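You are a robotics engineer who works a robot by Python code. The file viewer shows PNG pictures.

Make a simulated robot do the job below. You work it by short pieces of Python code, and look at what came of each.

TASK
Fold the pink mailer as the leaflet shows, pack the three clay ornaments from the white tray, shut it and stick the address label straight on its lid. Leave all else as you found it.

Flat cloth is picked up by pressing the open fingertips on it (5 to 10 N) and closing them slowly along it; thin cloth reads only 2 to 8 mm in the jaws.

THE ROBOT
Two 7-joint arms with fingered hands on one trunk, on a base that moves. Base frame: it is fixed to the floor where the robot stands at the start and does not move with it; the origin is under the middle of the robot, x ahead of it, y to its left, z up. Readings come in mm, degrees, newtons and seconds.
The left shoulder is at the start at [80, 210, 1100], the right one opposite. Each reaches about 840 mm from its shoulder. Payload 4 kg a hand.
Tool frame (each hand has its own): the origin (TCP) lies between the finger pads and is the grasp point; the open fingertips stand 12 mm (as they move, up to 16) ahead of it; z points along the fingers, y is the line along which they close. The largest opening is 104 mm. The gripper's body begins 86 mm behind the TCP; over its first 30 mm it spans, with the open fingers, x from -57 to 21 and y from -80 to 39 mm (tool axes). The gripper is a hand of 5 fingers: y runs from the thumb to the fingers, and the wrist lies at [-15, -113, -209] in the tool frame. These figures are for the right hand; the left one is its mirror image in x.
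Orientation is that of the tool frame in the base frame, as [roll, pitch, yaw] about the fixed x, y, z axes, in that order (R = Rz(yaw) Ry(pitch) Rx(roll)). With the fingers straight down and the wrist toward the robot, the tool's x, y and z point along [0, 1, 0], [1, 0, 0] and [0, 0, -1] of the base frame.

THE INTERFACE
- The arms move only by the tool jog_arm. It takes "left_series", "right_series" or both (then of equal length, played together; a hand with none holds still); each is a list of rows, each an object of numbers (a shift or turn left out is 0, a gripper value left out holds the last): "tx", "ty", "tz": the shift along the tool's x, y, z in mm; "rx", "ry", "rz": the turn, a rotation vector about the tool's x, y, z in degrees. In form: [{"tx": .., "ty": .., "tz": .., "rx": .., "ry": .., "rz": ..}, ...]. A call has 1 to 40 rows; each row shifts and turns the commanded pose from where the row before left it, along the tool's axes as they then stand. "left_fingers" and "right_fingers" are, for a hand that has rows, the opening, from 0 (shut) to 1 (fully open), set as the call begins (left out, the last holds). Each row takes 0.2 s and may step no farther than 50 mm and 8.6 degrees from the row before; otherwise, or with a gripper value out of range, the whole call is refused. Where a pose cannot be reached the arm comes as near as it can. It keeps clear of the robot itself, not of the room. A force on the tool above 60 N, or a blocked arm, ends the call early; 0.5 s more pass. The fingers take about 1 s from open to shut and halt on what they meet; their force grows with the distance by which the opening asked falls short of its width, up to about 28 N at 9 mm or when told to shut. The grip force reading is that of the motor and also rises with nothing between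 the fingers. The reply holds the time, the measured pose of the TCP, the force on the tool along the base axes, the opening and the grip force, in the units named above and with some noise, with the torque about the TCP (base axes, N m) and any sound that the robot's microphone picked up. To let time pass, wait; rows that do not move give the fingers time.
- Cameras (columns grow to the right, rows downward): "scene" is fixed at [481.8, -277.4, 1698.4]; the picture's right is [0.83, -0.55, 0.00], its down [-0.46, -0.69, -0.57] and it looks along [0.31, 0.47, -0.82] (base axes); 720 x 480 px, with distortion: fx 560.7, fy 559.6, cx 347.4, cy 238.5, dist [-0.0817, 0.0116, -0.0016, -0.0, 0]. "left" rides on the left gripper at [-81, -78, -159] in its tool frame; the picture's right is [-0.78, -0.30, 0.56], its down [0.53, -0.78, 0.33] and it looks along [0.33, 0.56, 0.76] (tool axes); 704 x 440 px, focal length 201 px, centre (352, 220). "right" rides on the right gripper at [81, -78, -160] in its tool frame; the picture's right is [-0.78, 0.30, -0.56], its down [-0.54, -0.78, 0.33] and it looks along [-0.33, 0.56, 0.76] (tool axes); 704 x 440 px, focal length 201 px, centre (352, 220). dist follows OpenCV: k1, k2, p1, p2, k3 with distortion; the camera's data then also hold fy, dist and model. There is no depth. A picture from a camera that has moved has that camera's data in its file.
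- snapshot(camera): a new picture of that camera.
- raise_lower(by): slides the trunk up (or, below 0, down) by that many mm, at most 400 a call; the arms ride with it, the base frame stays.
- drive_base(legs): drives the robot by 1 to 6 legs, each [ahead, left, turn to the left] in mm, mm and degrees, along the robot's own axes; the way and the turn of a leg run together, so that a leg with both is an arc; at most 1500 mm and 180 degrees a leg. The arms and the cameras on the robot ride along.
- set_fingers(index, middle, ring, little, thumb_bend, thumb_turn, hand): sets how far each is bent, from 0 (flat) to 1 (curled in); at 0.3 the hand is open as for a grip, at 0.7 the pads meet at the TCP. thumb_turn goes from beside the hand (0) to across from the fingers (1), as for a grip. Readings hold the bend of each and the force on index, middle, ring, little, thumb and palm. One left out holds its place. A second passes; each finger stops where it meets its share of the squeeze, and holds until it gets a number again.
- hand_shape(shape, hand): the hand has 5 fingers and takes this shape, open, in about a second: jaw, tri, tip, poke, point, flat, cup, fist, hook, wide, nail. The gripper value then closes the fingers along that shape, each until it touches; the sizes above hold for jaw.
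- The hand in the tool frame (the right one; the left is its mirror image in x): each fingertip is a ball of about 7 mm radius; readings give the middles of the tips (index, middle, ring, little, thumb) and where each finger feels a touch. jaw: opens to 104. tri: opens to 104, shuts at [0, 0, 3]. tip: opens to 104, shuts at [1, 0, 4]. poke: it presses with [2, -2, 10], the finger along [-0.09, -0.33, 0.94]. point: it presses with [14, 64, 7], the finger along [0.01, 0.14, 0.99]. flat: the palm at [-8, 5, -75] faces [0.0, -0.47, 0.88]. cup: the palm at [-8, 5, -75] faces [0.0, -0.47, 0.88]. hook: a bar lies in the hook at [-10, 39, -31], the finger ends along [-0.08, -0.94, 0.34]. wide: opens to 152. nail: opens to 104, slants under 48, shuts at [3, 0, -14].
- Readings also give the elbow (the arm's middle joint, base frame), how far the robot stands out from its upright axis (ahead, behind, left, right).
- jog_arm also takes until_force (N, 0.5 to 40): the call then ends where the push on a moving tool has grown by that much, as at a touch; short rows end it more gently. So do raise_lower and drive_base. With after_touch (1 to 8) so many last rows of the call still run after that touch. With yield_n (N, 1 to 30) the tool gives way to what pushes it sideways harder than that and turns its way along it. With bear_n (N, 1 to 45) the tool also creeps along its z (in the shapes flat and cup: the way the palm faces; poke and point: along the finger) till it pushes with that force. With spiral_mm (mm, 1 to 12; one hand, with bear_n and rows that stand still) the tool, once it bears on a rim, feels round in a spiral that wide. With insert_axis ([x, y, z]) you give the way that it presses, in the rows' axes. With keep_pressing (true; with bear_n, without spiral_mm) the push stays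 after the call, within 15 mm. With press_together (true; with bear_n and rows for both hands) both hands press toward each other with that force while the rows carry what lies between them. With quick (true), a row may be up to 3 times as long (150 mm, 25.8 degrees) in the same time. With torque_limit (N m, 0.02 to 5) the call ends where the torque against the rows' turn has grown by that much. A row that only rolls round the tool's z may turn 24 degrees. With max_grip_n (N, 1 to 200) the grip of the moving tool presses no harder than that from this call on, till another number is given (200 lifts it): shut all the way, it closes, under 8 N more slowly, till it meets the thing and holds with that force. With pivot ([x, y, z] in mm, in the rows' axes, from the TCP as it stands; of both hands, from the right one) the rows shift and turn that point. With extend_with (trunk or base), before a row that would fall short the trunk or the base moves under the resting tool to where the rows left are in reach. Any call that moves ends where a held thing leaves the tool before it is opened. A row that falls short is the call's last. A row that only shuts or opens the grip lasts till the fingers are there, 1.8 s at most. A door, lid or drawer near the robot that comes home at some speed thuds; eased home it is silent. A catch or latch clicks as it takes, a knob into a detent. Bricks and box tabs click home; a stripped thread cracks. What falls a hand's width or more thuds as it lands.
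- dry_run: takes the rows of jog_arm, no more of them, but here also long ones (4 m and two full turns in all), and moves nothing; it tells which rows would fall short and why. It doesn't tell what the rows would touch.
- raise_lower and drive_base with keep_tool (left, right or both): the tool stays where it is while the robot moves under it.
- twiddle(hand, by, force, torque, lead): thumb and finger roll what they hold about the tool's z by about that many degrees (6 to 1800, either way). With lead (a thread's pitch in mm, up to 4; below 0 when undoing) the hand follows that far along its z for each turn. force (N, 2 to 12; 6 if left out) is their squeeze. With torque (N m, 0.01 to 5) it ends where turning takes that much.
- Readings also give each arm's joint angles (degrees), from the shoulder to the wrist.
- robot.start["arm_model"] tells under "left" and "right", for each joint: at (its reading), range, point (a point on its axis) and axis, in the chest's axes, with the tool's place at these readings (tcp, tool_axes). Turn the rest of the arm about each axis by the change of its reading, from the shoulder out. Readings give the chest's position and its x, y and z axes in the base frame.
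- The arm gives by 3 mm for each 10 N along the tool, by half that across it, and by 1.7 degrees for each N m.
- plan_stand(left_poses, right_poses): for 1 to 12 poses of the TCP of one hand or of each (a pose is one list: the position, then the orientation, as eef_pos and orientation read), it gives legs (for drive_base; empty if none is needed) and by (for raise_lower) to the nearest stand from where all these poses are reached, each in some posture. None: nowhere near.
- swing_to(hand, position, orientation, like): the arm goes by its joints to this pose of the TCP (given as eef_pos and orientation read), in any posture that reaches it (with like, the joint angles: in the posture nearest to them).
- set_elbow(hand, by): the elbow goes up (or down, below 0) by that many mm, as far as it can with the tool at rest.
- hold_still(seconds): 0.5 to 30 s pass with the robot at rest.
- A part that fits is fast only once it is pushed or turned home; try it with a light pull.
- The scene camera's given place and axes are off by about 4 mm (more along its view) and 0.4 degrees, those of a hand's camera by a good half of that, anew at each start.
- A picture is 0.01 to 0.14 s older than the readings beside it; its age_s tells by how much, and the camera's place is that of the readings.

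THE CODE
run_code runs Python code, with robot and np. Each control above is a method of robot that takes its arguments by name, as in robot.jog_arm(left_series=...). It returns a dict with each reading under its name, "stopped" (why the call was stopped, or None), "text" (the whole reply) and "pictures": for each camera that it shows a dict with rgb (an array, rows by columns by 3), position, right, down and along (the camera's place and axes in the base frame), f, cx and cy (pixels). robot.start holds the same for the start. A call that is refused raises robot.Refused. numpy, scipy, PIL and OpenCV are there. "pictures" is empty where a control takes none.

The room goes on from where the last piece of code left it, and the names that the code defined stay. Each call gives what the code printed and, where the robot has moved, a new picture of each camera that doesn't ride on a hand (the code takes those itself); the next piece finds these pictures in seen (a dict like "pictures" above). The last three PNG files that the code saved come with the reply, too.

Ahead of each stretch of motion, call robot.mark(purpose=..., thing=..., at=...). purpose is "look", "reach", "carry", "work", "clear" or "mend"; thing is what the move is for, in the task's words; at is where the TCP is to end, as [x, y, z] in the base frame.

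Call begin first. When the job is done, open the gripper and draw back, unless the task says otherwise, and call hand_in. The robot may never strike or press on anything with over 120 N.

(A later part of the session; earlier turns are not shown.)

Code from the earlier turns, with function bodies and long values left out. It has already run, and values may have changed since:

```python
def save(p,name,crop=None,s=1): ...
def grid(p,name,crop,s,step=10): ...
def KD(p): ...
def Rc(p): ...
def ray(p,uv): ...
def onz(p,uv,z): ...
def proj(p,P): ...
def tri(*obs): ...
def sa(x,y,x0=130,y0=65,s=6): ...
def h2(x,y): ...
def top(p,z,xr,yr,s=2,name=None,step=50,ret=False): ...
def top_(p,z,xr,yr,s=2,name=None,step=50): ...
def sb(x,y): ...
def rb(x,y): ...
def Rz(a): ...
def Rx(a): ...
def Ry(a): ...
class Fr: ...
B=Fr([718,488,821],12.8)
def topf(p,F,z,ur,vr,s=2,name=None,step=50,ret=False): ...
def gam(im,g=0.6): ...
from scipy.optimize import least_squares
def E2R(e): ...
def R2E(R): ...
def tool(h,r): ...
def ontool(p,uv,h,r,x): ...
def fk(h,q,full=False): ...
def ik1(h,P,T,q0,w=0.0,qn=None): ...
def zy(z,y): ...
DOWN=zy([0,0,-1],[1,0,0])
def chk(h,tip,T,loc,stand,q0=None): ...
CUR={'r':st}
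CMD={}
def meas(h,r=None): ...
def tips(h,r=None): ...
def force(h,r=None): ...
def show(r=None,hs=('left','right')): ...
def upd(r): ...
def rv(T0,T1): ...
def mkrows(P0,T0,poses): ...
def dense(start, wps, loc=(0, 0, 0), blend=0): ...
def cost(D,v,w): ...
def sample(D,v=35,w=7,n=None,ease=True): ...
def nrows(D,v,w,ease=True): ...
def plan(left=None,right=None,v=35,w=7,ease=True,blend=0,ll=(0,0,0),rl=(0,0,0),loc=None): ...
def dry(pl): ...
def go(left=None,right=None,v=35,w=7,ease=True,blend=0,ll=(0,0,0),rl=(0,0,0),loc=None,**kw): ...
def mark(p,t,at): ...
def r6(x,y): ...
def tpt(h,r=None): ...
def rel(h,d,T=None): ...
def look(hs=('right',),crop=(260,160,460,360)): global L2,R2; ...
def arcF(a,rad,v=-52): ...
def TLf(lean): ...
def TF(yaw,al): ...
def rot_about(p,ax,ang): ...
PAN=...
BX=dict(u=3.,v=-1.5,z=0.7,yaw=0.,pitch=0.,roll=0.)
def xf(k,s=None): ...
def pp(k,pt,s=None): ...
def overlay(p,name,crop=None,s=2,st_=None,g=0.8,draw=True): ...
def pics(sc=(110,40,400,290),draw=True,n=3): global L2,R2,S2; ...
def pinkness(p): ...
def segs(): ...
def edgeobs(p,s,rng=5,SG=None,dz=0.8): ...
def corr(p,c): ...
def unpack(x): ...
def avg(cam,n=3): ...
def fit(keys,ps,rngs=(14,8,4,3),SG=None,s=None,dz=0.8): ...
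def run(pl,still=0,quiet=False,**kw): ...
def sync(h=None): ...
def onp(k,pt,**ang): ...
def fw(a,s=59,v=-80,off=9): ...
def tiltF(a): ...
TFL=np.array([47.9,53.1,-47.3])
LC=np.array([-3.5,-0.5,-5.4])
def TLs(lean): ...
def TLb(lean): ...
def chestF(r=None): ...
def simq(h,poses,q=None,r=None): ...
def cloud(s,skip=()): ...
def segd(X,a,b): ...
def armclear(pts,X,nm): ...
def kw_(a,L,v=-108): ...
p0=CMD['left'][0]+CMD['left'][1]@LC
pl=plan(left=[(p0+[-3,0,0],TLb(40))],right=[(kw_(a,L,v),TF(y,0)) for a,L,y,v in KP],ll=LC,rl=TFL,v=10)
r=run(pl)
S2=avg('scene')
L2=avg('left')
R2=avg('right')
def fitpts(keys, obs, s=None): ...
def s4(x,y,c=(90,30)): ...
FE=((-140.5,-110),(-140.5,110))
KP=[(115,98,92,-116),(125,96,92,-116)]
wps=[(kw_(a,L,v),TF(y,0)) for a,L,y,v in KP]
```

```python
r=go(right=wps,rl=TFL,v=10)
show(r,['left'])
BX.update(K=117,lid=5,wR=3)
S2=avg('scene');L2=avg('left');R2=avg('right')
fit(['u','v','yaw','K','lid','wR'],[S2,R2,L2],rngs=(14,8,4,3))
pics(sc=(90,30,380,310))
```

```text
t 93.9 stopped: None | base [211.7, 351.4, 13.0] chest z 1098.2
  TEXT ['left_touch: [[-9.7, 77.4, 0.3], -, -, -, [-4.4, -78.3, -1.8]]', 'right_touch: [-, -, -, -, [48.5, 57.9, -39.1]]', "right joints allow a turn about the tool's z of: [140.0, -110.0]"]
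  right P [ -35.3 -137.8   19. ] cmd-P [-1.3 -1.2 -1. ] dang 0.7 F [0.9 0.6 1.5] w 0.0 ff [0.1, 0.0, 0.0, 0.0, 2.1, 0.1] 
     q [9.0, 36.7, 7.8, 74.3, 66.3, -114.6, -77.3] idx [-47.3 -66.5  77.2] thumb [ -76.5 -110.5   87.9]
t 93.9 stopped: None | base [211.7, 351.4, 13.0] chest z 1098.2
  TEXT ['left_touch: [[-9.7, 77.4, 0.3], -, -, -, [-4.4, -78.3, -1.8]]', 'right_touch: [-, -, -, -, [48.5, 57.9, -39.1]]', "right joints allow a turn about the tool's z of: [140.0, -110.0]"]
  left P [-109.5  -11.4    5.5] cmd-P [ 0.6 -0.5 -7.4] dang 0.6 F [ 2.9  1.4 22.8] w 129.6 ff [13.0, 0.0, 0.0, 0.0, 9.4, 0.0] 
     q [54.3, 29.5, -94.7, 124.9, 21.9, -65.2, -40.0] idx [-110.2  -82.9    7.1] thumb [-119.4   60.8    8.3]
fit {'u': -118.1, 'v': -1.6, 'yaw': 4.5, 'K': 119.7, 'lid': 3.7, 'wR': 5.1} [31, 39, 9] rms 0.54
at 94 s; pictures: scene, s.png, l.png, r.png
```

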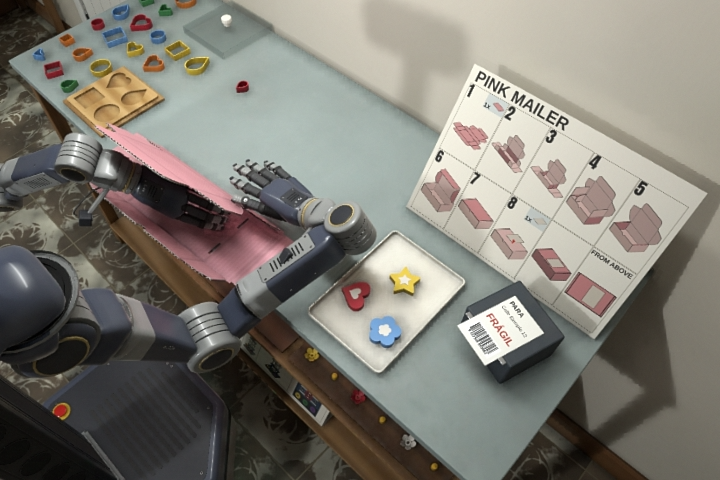

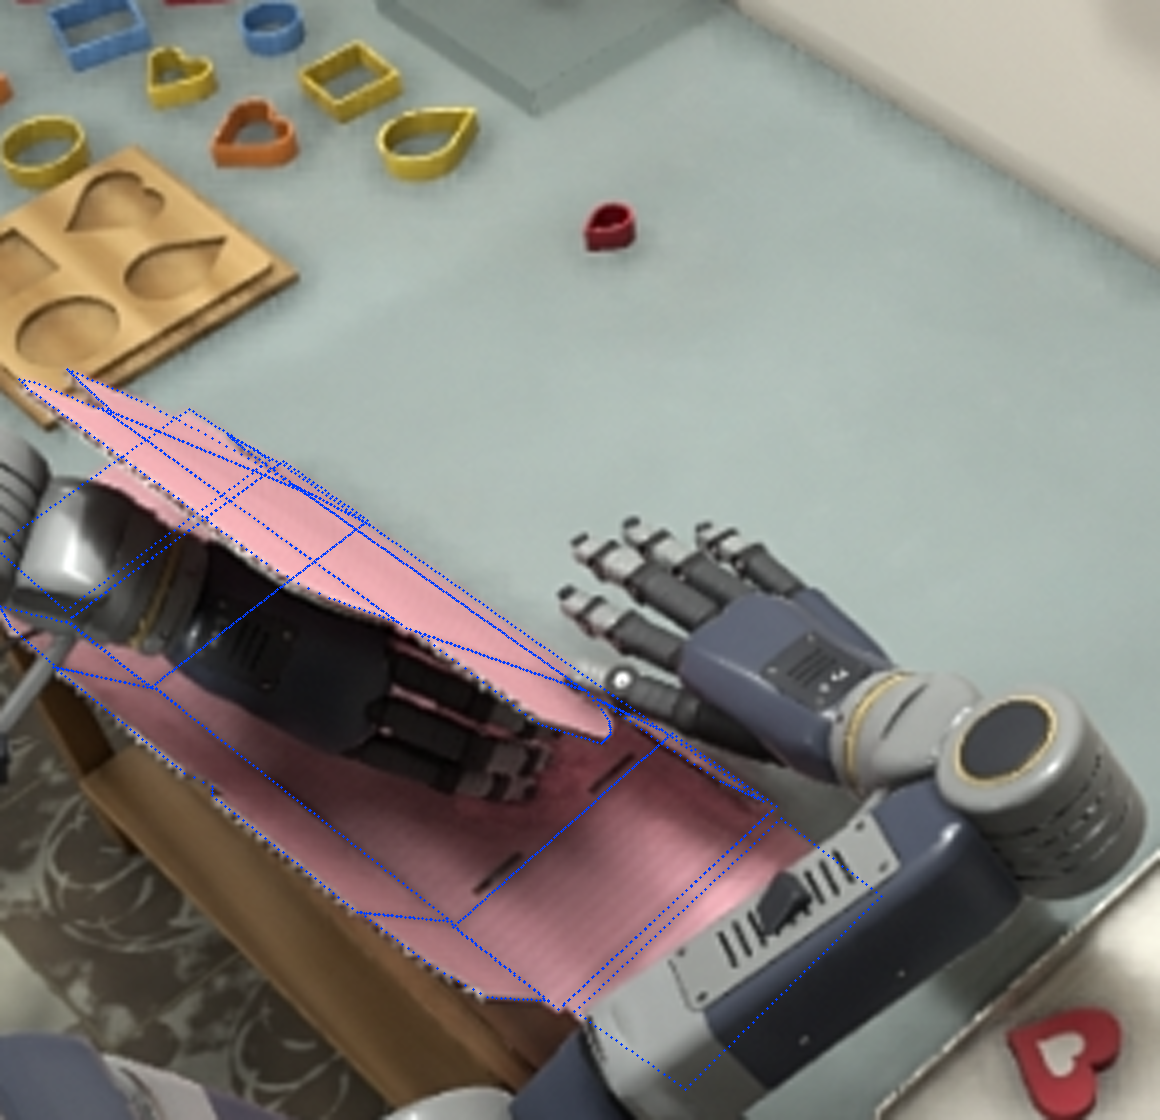

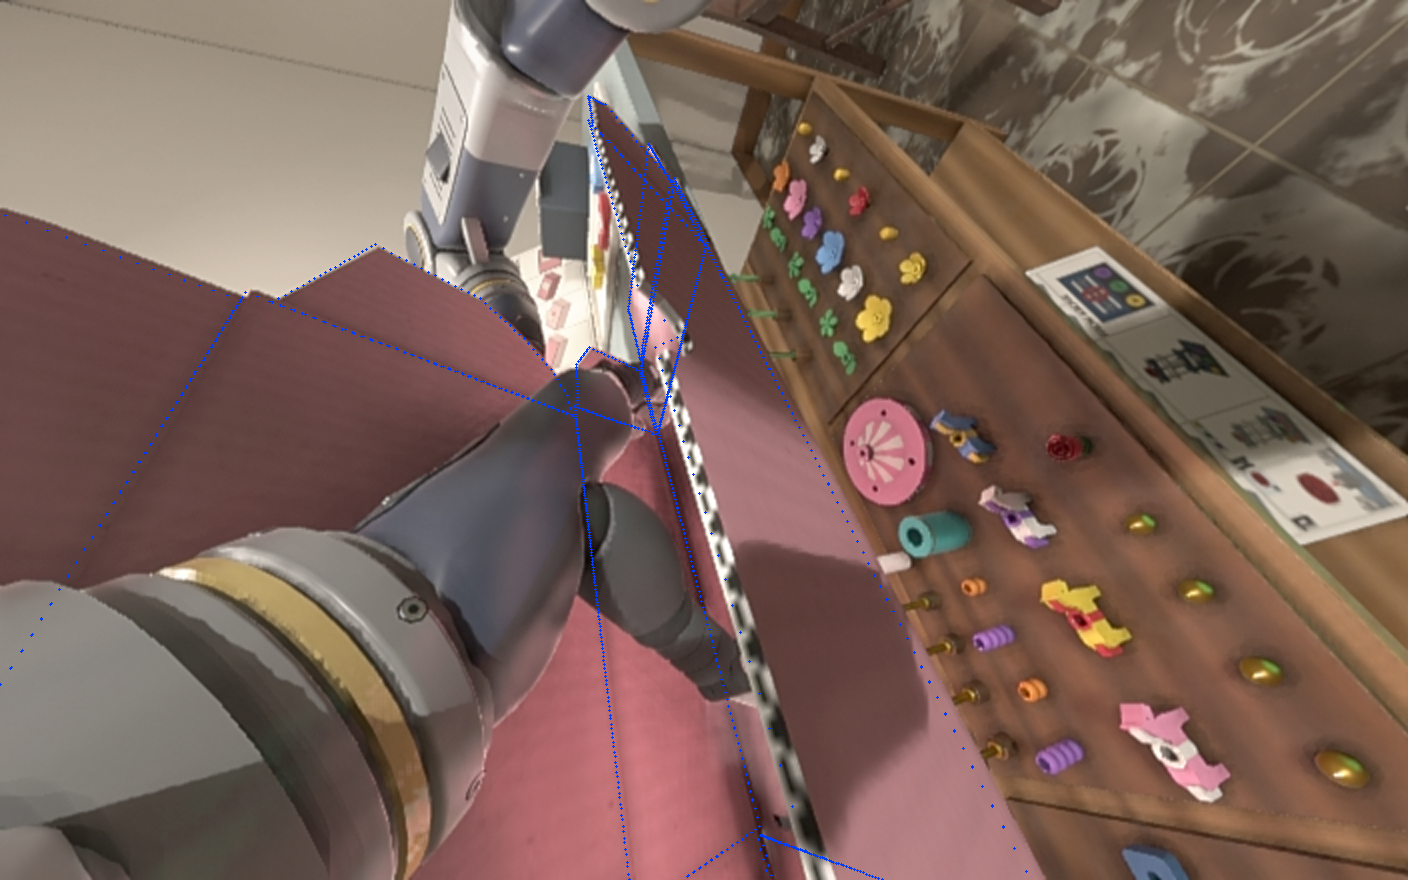

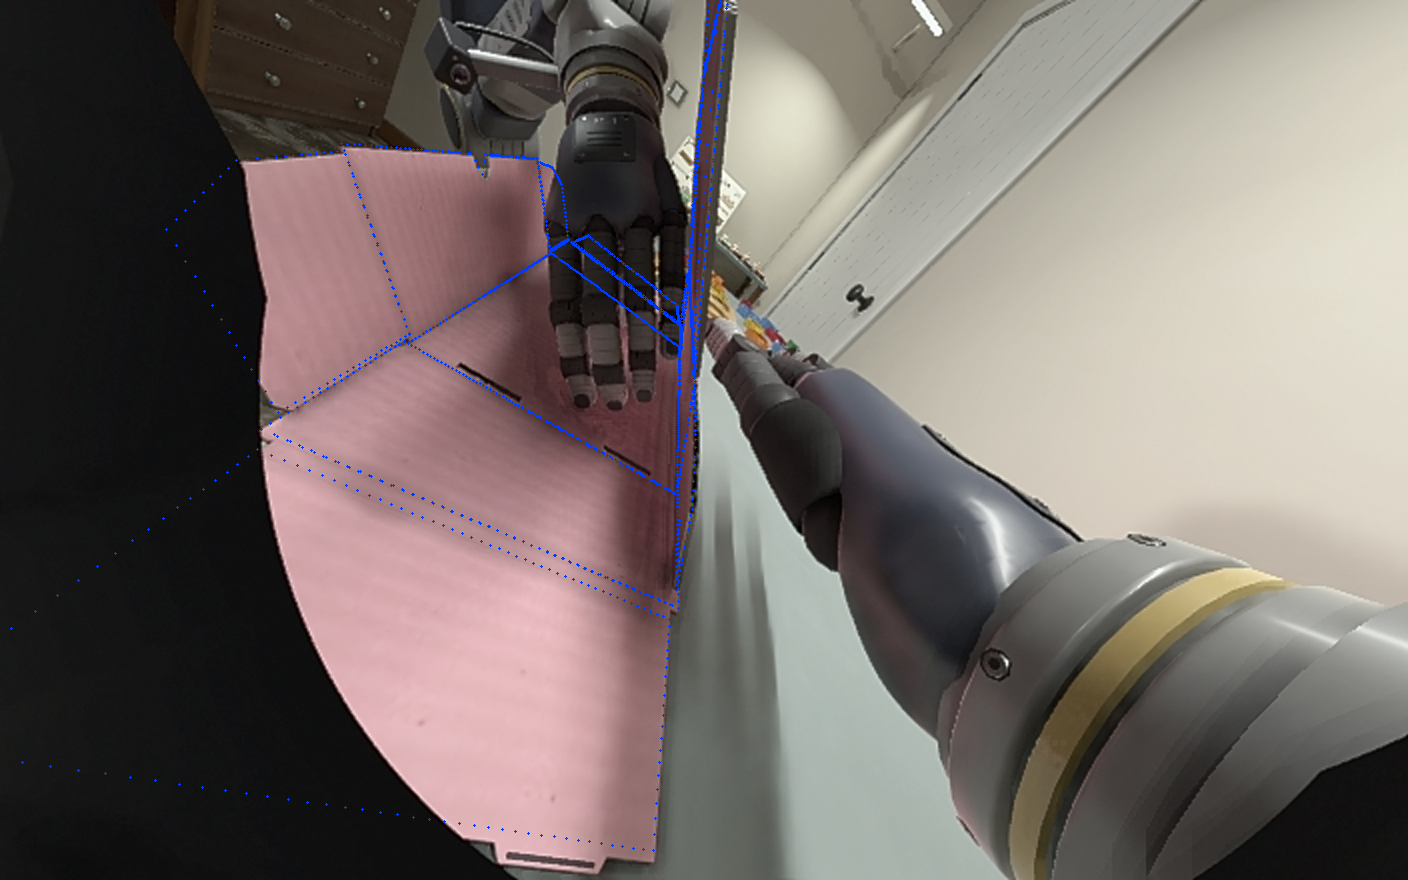

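```python
KP=[(110,105,92,-128),(95,115,90,-142),(80,122,88,-156),(72,125,85,-185)]
wps=[(kw_(a,L,v),TF(y,0)) for a,L,y,v in KP]+[((-10,-250,150),TF(75,12))]
pl=plan(right=wps,rl=TFL,v=18,blend=10)
s=dict(BX); s.update(K=72,lid=0,wR=0); X,nm=cloud(s)
for (q,e,pts) in simq('right',pl['right']):
    print(q.round(0),round(e,1),'elb',pts[3].round(0),'wr',pts[5].round(0),armclear(pts,X,nm))
```

```text
[   9.   39.    7.   72.   66. -115.  -78.] 0.2 elb [-271. -259.   31.] wr [  -9. -339.  155.] up 48 eFR, elb 40 eFR, fore 41 iR, wr 75 wR
[  10.   42.    7.   69.   66. -115.  -78.] 0.3 elb [-258. -264.   40.] wr [   3. -345.  165.] up 43 eFR, elb 35 eFR, fore 49 iR, wr 79 wR
[  11.   45.    7.   66.   65. -115.  -78.] 0.0 elb [-247. -268.   50.] wr [  14. -352.  173.] up 42 eFR, elb 34 eFR, fore 58 iR, wr 86 wR
[  11.   47.    7.   63.   65. -114.  -78.] 0.0 elb [-237. -272.   59.] wr [  24. -359.  179.] up 43 eFR, elb 35 eFR, fore 68 iR, wr 94 wR
[  12.   50.    7.   59.   64. -113.  -80.] 0.0 elb [-228. -277.   69.] wr [  36. -366.  182.] up 44 iR, elb 36 iR, fore 77 iR, wr 102 wR
[  13.   53.    7.   54.   63. -112.  -81.] 0.0 elb [-219. -282.   80.] wr [  48. -373.  184.] up 48 iR, elb 40 iR, fore 87 iR, wr 112 wR
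[  14.   55.    7.   51.   63. -111.  -83.] 0.0 elb [-214. -289.   87.] wr [  53. -386.  183.] up 53 iR, elb 45 iR, fore 95 iR, wr 126 wR
[  16.   56.    7.   48.   62. -110.  -84.] 0.0 elb [-211. -297.   93.] wr [  56. -401.  183.] up 59 iR, elb 51 iR, fore 103 iR, wr 141 wR
[  17.   56.    7.   49.   61. -111.  -83.] 0.3 elb [-212. -303.   94.] wr [  49. -413.  192.] up 62 iR, elb 54 iR, fore 110 iR, wr 153 wR
[  19.   56.    7.   52.   60. -112.  -81.] 0.0 elb [-215. -308.   93.] wr [  40. -423.  205.] up 65 iR, elb 57 iR, fore 116 iR, wr 163 wR
[  20.   56.    6.   55.   59. -114.  -79.] 0.0 elb [-216. -314.   93.] wr [  30. -433.  217.] up 68 iR, elb 60 iR, fore 122 iR, wr 173 wR
[  21.   56.    6.   57.   58. -115.  -77.] 0.0 elb [-218. -319.   94.] wr [  21. -442.  229.] up 72 iR, elb 64 iR, fore 129 iR, wr 184 wR
[  25.   56.    2.   59.   60. -115.  -75.] 0.3 elb [-223. -333.   95.] wr [  11. -451.  241.] up 81 iR, elb 73 iR, fore 138 iR, wr 195 wR
[  28.   57.   -1.   61.   62. -115.  -73.] 0.3 elb [-228. -347.   97.] wr [   2. -460.  254.] up 93 iR, elb 85 iR, fore 149 iR, wr 207 wR
[  29.   57.   -3.   62.   63. -115.  -72.] 0.3 elb [-230. -354.   98.] wr [  -2. -464.  260.] up 99 iR, elb 91 iR, fore 154 iR, wr 213 wR
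at 94 s; pictures: none, as the robot has not moved
```

```python
wps=[(kw_(a,L,v),TF(y,0)) for a,L,y,v in KP]+[((5,-235,125),TF(80,14))]
mark('clear','back wall of the pink mailer',(30,-270,70))
r=go(right=wps,rl=TFL,v=18,blend=10)
BX.update(K=70,lid=1,wR=0)
S2=avg('scene');L2=avg('left');R2=avg('right')
fit(['u','v','yaw','K','lid','wR'],[S2,R2,L2],rngs=(20,14,8,4,3))
p0=CMD['left'][0]+CMD['left'][1]@LC
mark('reach','floor of the pink mailer',(-110,35,35))
r=go(left=[(p0+[2,0,16],TLb(34)),((-110,25,38),TLb(3))],ll=LC,v=20,w=7,blend=8)
S2=avg('scene');L2=avg('left');R2=avg('right')
fit(['u','v','yaw','K','lid','F'],[S2,R2,L2],rngs=(8,4,3))
pics(sc=(90,30,380,310))
```

```text
t 97.1 stopped: None | base [211.7, 351.4, 13.0] chest z 1098.7
  TEXT ['left_touch: [[-9.1, 77.9, -0.3], -, -, -, [-4.2, -78.2, -2.0]]', "right joints allow a turn about the tool's z of: [140.0, -40.0]"]
  right P [  46.9 -283.9   65.9] cmd-P [-1.6  1.1  0.4] dang 0.3 F [-0.3  0.6  0.1] w 0.0 ff [0.0, 0.0, 0.0, 0.0, 0.0, 0.0] 
     q [29.5, 59.7, -11.6, 53.5, 65.9, -110.6, -77.4] idx [  50.1 -197.5  109.8] thumb [  14.  -234.7  125.2]
fit {'u': -118.5, 'v': -3.0, 'yaw': 4.7, 'K': 48.7, 'lid': 1.3, 'wR': 0.7} [102, 76, 7] rms 0.49
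t 98.7 stopped: None | base [211.6, 351.4, 13.0] chest z 1099.7
  TEXT ["left joints allow a turn about the tool's z of: [160.0, -90.0]"]
  left P [-103.6   26.2   30.5] cmd-P [-2.6 -1.3  2.3] dang 1.1 F [ 0.4  0.3 -0.4] w 129.5 ff [0.1, 0.0, 0.0, 0.0, 0.0, 0.0] 
     q [35.5, 48.7, -60.8, 105.2, 69.7, -90.1, -32.7] idx [-103.   -45.7   34.8] thumb [-111.3   97.8   35.8]
fit {'u': -118.5, 'v': -2.5, 'yaw': 4.5, 'K': 48.6, 'lid': 1.7, 'F': 56.4} [88, 73, 35] rms 0.64
at 99 s; pictures: scene, s.png, l.png, r.png
```

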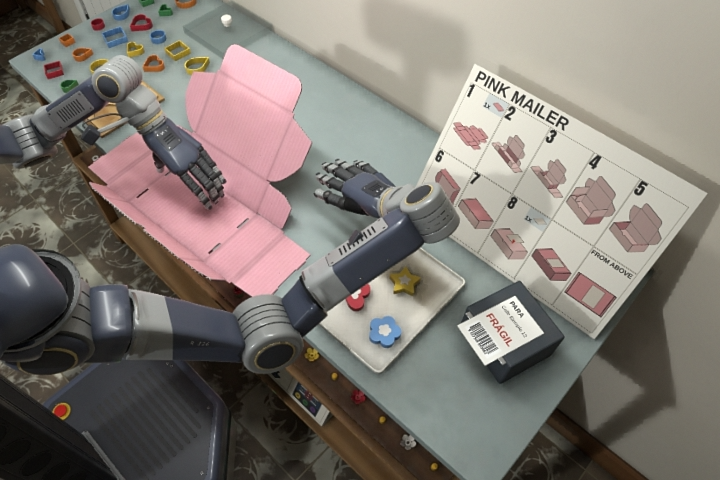

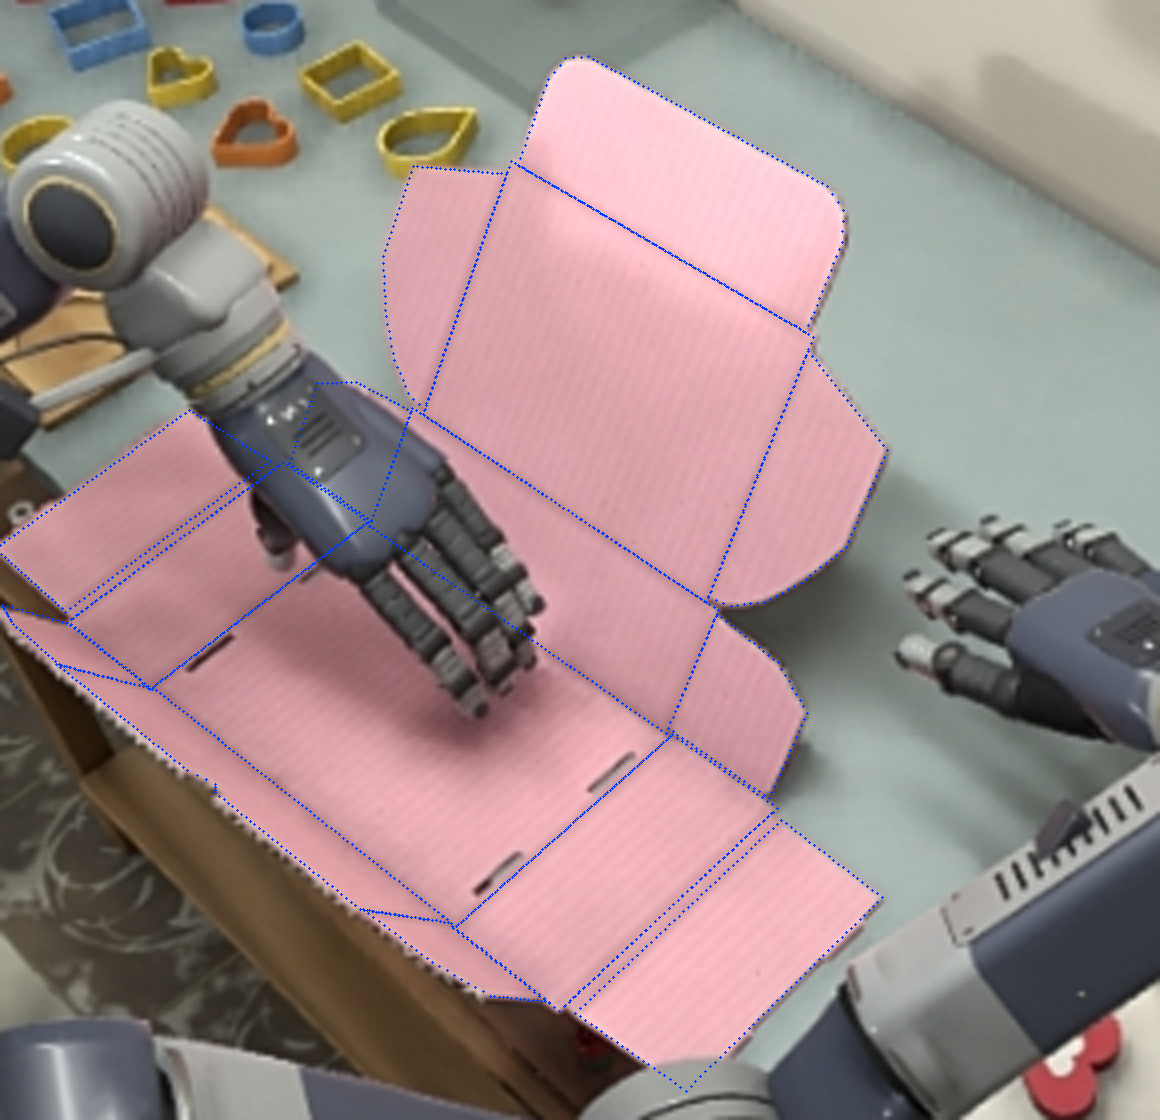

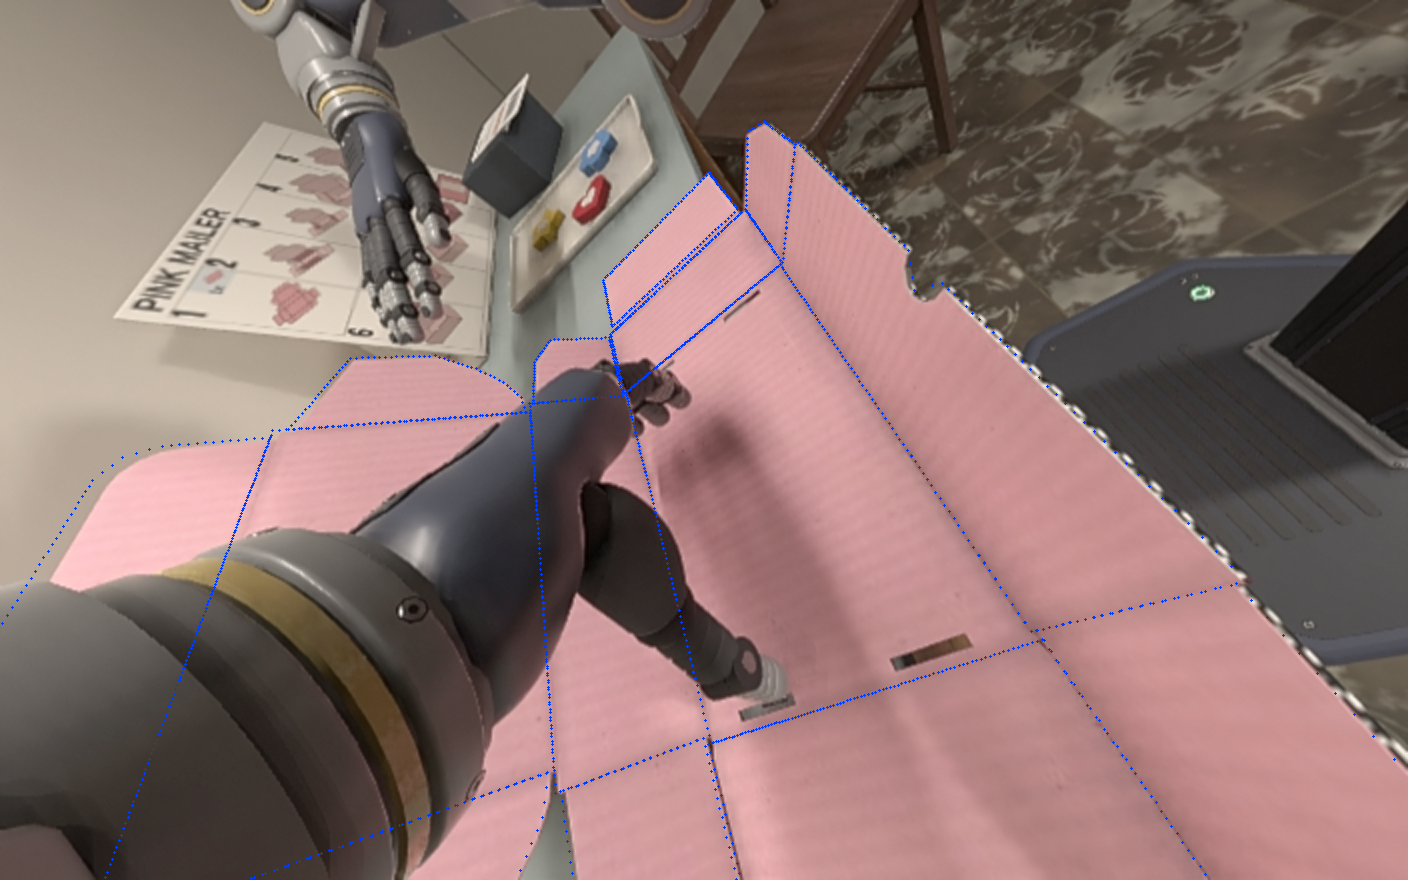

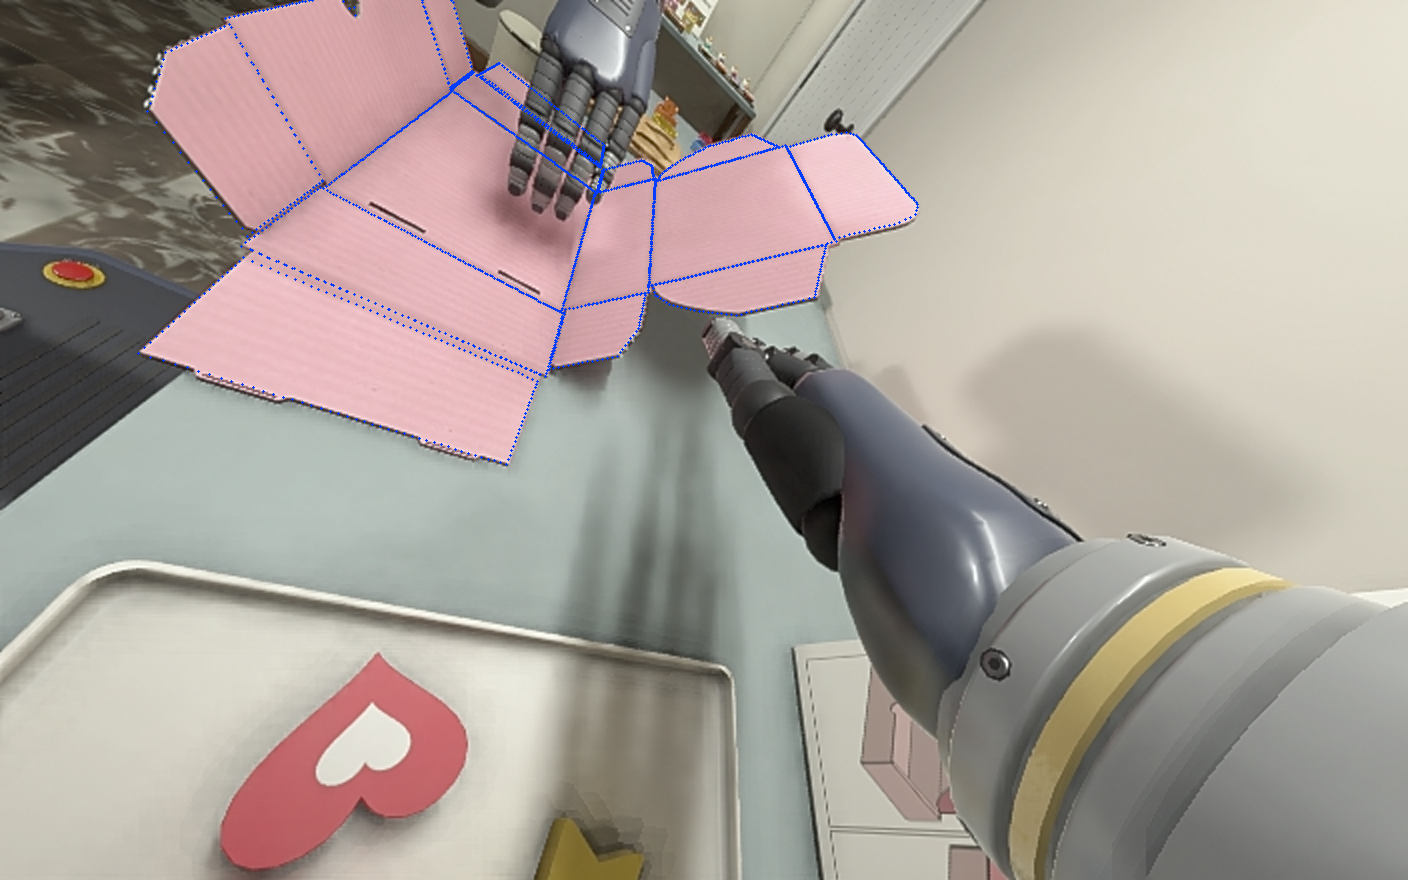

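```python
mark('reach','front wall of the pink mailer',(-43,-284,66))
r=upd(robot.drive_base(legs=[[-90,0,0]],keep_tool='left')); sync(); show(r)
r=upd(robot.hand_shape(shape='tip',hand='right')); sync(); print(r['right_fingertips'])
print(B.l(r['robot x, y, heading'][:2]+[821]),B.l(r['right_elbow']))
TH=np.array(r['right_fingertips'][4]); IX=np.array(r['right_fingertips'][0])
def TT(yaw,tilt): return Rz(yaw+BX['yaw'])@Ry(-tilt)@DOWN
def fw(a,s=57,v=-50,off=9): return onp('F',(-71.5-s,v,-off),F=a)
wps=[((-170,-260,125),TT(40,18)),((-262,-110,105),TT(0,22)),((-258,-62,45),TT(0,24)),(fw(50),None),(fw(90),TT(0,20)),(fw(148),TT(0,14))]
pl=plan(right=wps,rl=TH,v=40,blend=20); dry(pl)
X,nm=cloud(BX)
for (q,e,pts) in simq('right',pl['right'])[::2]:
    print(q.round(0),round(e,1),'elb',pts[3].round(0),'wr',pts[5].round(0),armclear(pts,X,nm))
```

```text
t 101.3 stopped: None | base [123.4, 329.1, 13.0] chest z 1098.5
  left P [-103.8   25.7   30.2] cmd-P [0. 0. 0.] dang 0.0 F [0.3 0.5 1. ] w 129.5 ff [0.1, 0.0, 0.1, 0.0, 0.1, 0.0] 
     q [26.8, 57.8, -56.1, 83.2, 74.6, -85.8, -43.0] idx [-102.9  -46.1   35. ] thumb [-111.7   97.4   35.2]
  right P [ -41.9 -283.8   63.9] cmd-P [0. 0. 0.] dang 0.0 F [ 0.7 -0.7  0.3] w 0.0 ff [0.0, 0.0, 0.0, 0.0, 0.1, 0.0] 
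     q [29.5, 59.6, -11.6, 53.9, 66.0, -110.8, -77.1] idx [ -37.3 -197.6  105.2] thumb [ -74.8 -234.5  123.2]
[[0.6, 56.1, 3.2], [-9.1, -3.3, -44.4], [-25.0, -6.4, -50.2], [-37.8, -8.8, -55.8], [8.1, -54.1, 3.1]]
[-615.   -23.1    0. ] [-315.5 -358.8  108.7]
every row is in reach
right fingertips at the last pose, as now bent (base frame): [[693.0, 429.0, 887.0], [630.0, 399.0, 922.0], [629.0, 382.0, 927.0], [630.0, 370.0, 933.0], [587.0, 396.0, 861.0]]
[  30.   57.  -11.   60.   66. -110.  -72.] 0.0 elb [-321. -357.   97.] wr [ -73. -439.  246.] up 156 iR, elb 148 iR, fore 163 iR, wr 192 iR
[  30.   48.   -8.   83.   64. -108.  -53.] 0.0 elb [-348. -343.   62.] wr [-145. -411.  273.] up 159 iR, elb 151 iR, fore 163 iR, wr 203 iR
[  29.   43.   -7.  102.   59. -107.  -34.] 0.0 elb [-366. -330.   43.] wr [-215. -377.  299.] up 165 eFR, elb 157 eFR, fore 167 eFR, wr 213 eFR
[  26.   36.   -9.  120.   48. -105.  -18.] 0.0 elb [-387. -309.   23.] wr [-277. -320.  303.] up 170 eFR, elb 162 eFR, fore 165 eFR, wr 194 eFR
[  19.   29.  -17.  134.   27. -103.   -2.] 0.1 elb [-410. -282.    5.] wr [-331. -248.  293.] up 180 eFR, elb 172 eFR, fore 169 eFR, wr 172 eFR
[   6.   25.  -31.  141.   -5. -106.   16.] 0.2 elb [-421. -256.   -2.] wr [-380. -171.  283.] up 182 eFR, elb 174 eFR, fore 172 eFR, wr 169 F
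[ -2.  11. -45. 135. -31. -93.  29.] 0.1 elb [-487. -248.  -20.] wr [-396. -107.  229.] up 244 eFR, elb 238 eFR, fore 184 F, wr 129 F
[ -0.  24. -39. 122. -17. -93.  31.] 0.2 elb [-422. -247.   -4.] wr [-320.  -92.  233.] up 181 eFR, elb 173 eFR, fore 125 F, wr 94 F
[ -0.  32. -35. 108.  -8. -90.  30.] 0.0 elb [-384. -246.   14.] wr [-249.  -86.  230.] up 141 eFR, elb 133 eFR, fore 83 F, wr 82 F
at 103 s; pictures: scene
```

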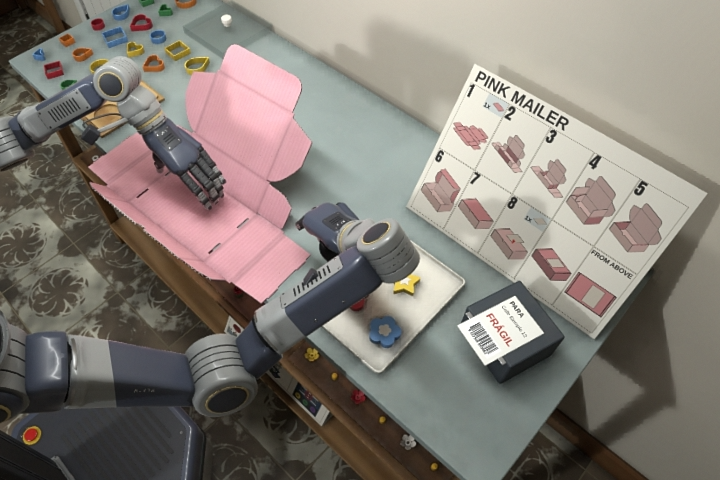

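```python
TH=np.array([0,-59,2.])
def bp(u,v,h): 
    return Rz(BX['yaw'])@np.array([u,v,0.])+[BX['u'],BX['v'],h]
mark('mend','front wall of the pink mailer',bp(-60,-50,70))
r=go(left=[(bp(20,78,22),TLb(8)),(bp(20,78,12),None)],right=[((-170,-220,120),TT(35,18)),(bp(-138,-70,100),TT(0,22)),(bp(-132,-50,44),TT(0,24))],ll=LC,rl=TH,v=40,blend=20)
print(r['right_fingertips'])
r=go(left=[(bp(20,78,0),None)],right=[(bp(-122,-50,44),None)],ll=LC,rl=TH,v=4)
r=go(right=[(fw(a),TT(0,24-(a-60)/9)) for a in range(60,131,10)],rl=TH,v=12)
print(tpt('right'))
pics(sc=(90,30,380,310),draw=False)
```

```text
t 106.6 stopped: None | base [123.4, 329.2, 13.0] chest z 1096.8
  TEXT ["left joints allow a turn about the tool's z of: [140.0, -130.0]", "right joints allow a turn about the tool's z of: [200.0, -270.0]"]
  left P [-100.7   76.6    7.7] cmd-P [ 0.2  0.2 -0.6] dang 0.2 F [-0.1 -1.  -0.9] w 129.5 ff [0.0, 0.0, 0.1, 0.0, 0.1, 0.0] 
     q [36.0, 52.0, -56.9, 87.5, 71.2, -84.4, -52.2] idx [-100.1    4.8   12.6] thumb [-109.5  148.2   11.8]
  right P [-194.8  -57.3   71.2] cmd-P [ 1.6 -1.3 -1.4] dang 0.3 F [ 0.  -0.4 -0.1] w 100.0 ff [0.0, 0.0, 0.0, 0.0, 0.0, 0.0] 
     q [-1.1, 12.8, -47.3, 130.2, -30.9, -91.2, 32.5] idx [-142.4  -52.5   90.9] thumb [-249.1  -61.9   45.2]
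[[0.6, 56.1, 3.2], [-9.5, -4.1, -46.5], [-25.0, -8.5, -55.5], [-35.9, -7.8, -61.0], [-0.3, -60.3, 1.8]]
t 107.9 stopped: None | base [123.4, 329.2, 13.0] chest z 1098.2
  TEXT ['left_touch: [[-7.6, 72.3, 1.2], [6.9, 74.5, 3.1], -, -, [0.1, -72.4, -0.1]]', "left joints allow a turn about the tool's z of: [140.0, -130.0]", "right joints allow a turn about the tool's z of: [200.0, -270.0]"]
  left P [-101.1   76.4    2.6] cmd-P [ 0.6  0.4 -7.5] dang 0.9 F [-1.9  1.5 15.4] w 130.1 ff [0.7, 7.7, 0.1, 0.1, 7.3, 0.0] 
     q [36.2, 51.0, -57.1, 87.3, 70.5, -83.5, -53.1] idx [-99.9   3.7   7.7] thumb [-110.9  148.1    7.5]
  right P [-185.   -56.2   70.5] cmd-P [ 1.8 -1.6 -0.7] dang 0.4 F [ 0.4 -0.6 -0.5] w 100.0 ff [0.0, 0.0, 0.1, 0.0, 0.1, 0.1] 
     q [-0.5, 14.1, -46.2, 128.5, -29.0, -90.2, 32.5] idx [-132.6  -51.4   90.2] thumb [-239.3  -60.9   44.5]
t 110.2 stopped: None | base [123.4, 329.2, 13.0] chest z 1098.0
  TEXT ['left_touch: [[-6.5, 70.4, 1.1], [7.0, 76.0, 3.6], -, -, [-1.3, -72.1, -0.4]]', 'right_touch: [-, -, -, -, [0.0, -56.7, 6.1]]', "right joints allow a turn about the tool's z of: [180.0, -230.0]"]
  right P [-102.4  -50.    70. ] cmd-P [ 2.1 -1.2 -1.2] dang 0.1 F [-3.5 -0.1 -0.6] w 94.5 ff [0.0, 0.1, 0.0, 0.0, 2.6, 0.0] 
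     q [-1.4, 32.2, -35.6, 111.2, -10.1, -92.6, 31.3] idx [-47.8 -45.1  82.5] thumb [-160.1  -54.2   51.5]
[None, None, None, None, array([-155. ,  -54.1,   48.4])]
at 111 s; pictures: scene, s.png, l.png, r.png
```

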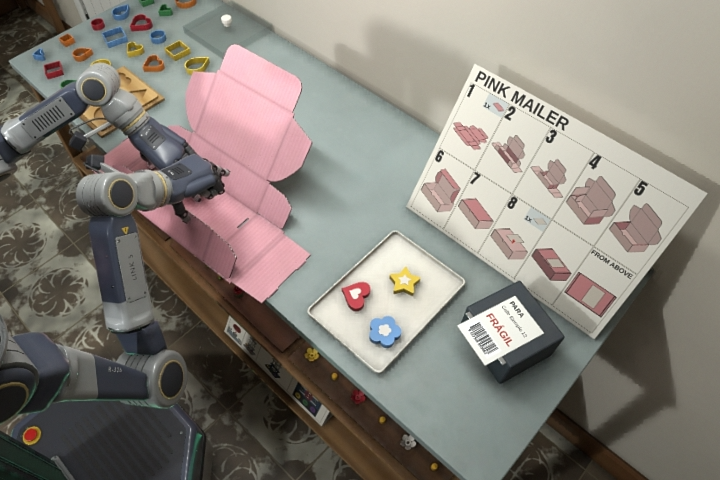

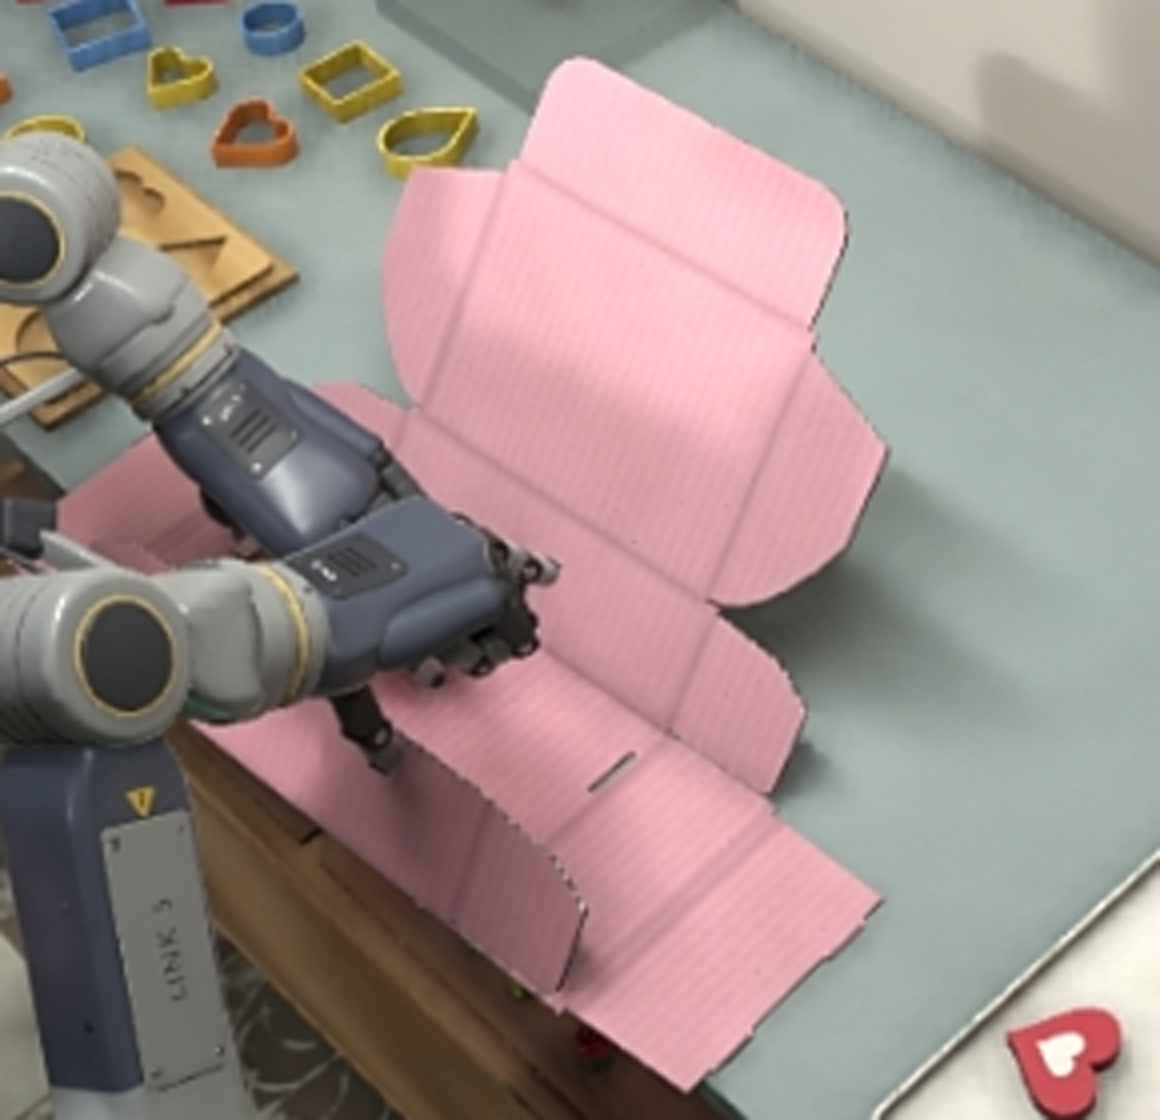

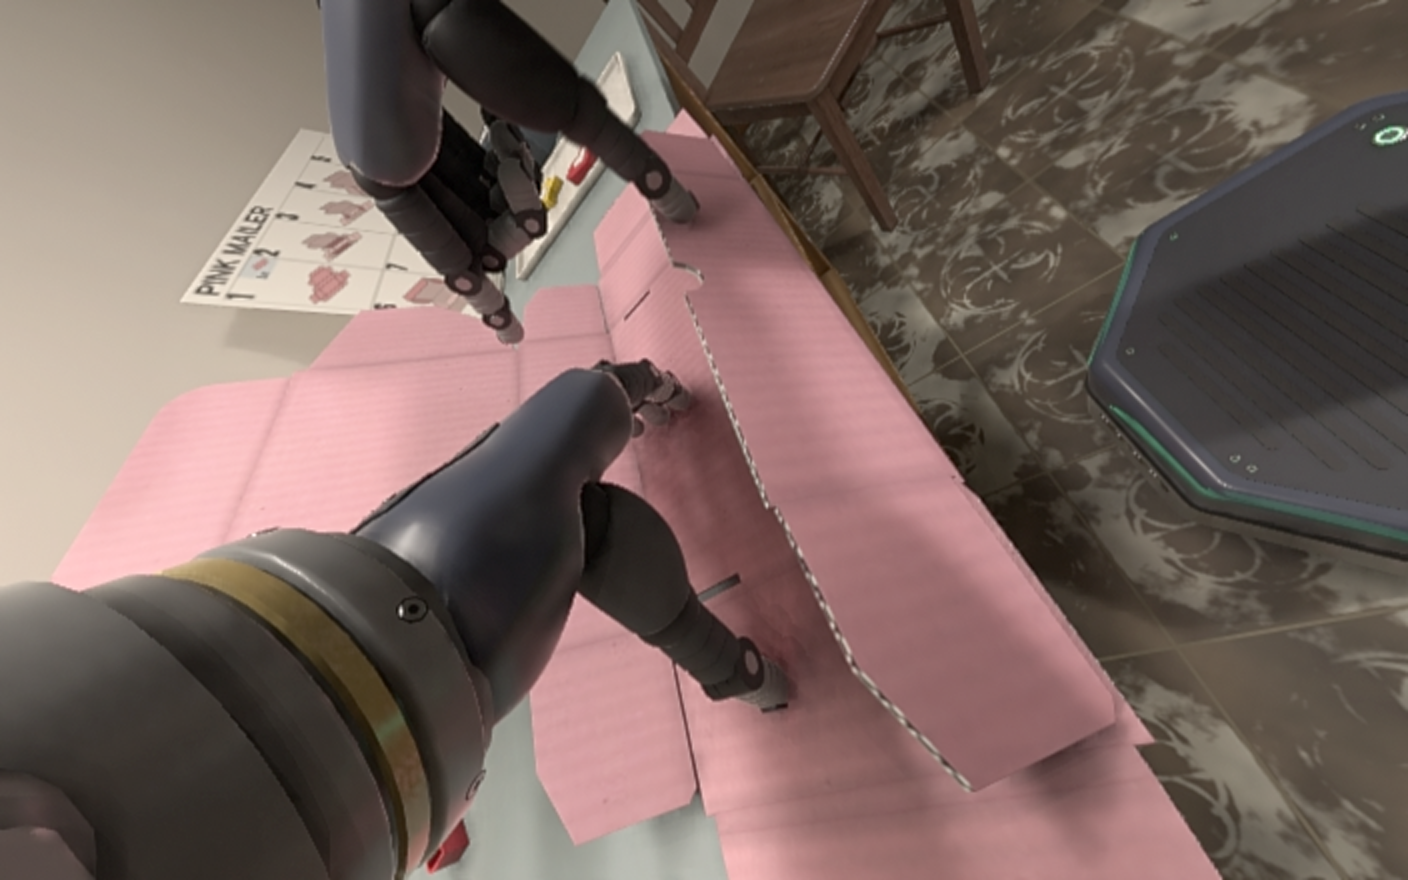

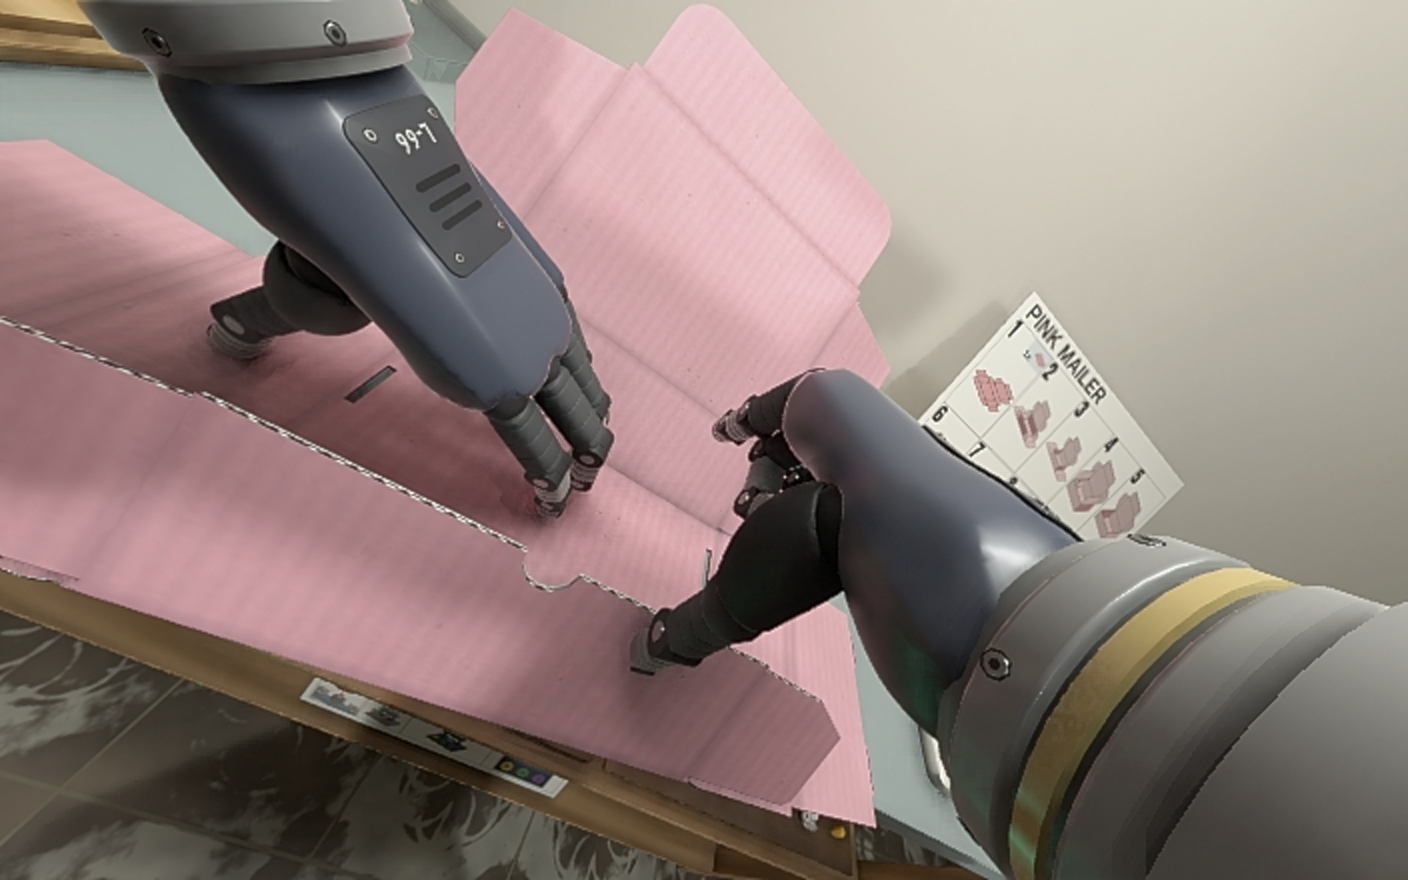

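```python
print(BX)
print(PAN.keys())
pics()
show(CUR['r'])
```

```text
{'u': np.float64(-118.53192837729), 'v': np.float64(-2.470416422210205), 'z': 0.9, 'yaw': np.float64(4.535656308973827), 'pitch': 0, 'roll': 0, 'F': np.float64(56.426507037529824), 'K': np.float64(48.64065441184472), 'lid': np.float64(1.7236807095393), 'tuck': 0.0, 'eFL': 0.0, 'eKL': 0.0, 'wL': 0.0, 'oL': 0.0, 'rL': 0.0, 'iL': 0.0, 'eFR': 0.0, 'eKR': 0.0, 'wR': np.float64(0.676564812389768), 'oR': 0.0, 'rR': 0.0, 'iR': 0.0}
dict_keys(['floor', 'F', 'K', 'lid', 'tuck', 'eFL', 'eKL', 'wL', 'oL', 'rL', 'iL', 'eFR', 'eKR', 'wR', 'oR', 'rR', 'iR'])
t 110.2 stopped: None | base [123.4, 329.2, 13.0] chest z 1098.0
  TEXT ['left_touch: [[-6.5, 70.4, 1.1], [7.0, 76.0, 3.6], -, -, [-1.3, -72.1, -0.4]]', 'right_touch: [-, -, -, -, [0.0, -56.7, 6.1]]', "right joints allow a turn about the tool's z of: [180.0, -230.0]"]
  left P [-99.3  75.6   3.2] cmd-P [-1.2  1.2 -8.1] dang 0.9 F [-0.1  1.4 14.3] w 129.9 ff [0.5, 7.7, 0.0, 0.0, 6.7, 0.0] 
     q [36.2, 51.0, -57.0, 87.3, 70.7, -83.4, -53.2] idx [-97.6   4.5   8.3] thumb [-109.   147.3    8.1]
  right P [-102.4  -50.    70. ] cmd-P [ 2.1 -1.2 -1.2] dang 0.1 F [-3.5 -0.1 -0.6] w 94.5 ff [0.0, 0.1, 0.0, 0.0, 2.6, 0.0] 
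     q [-1.4, 32.2, -35.6, 111.2, -10.1, -92.6, 31.3] idx [-47.8 -45.1  82.5] thumb [-160.1  -54.2   51.5]
at 114 s; pictures: s.png, l.png, r.png
```

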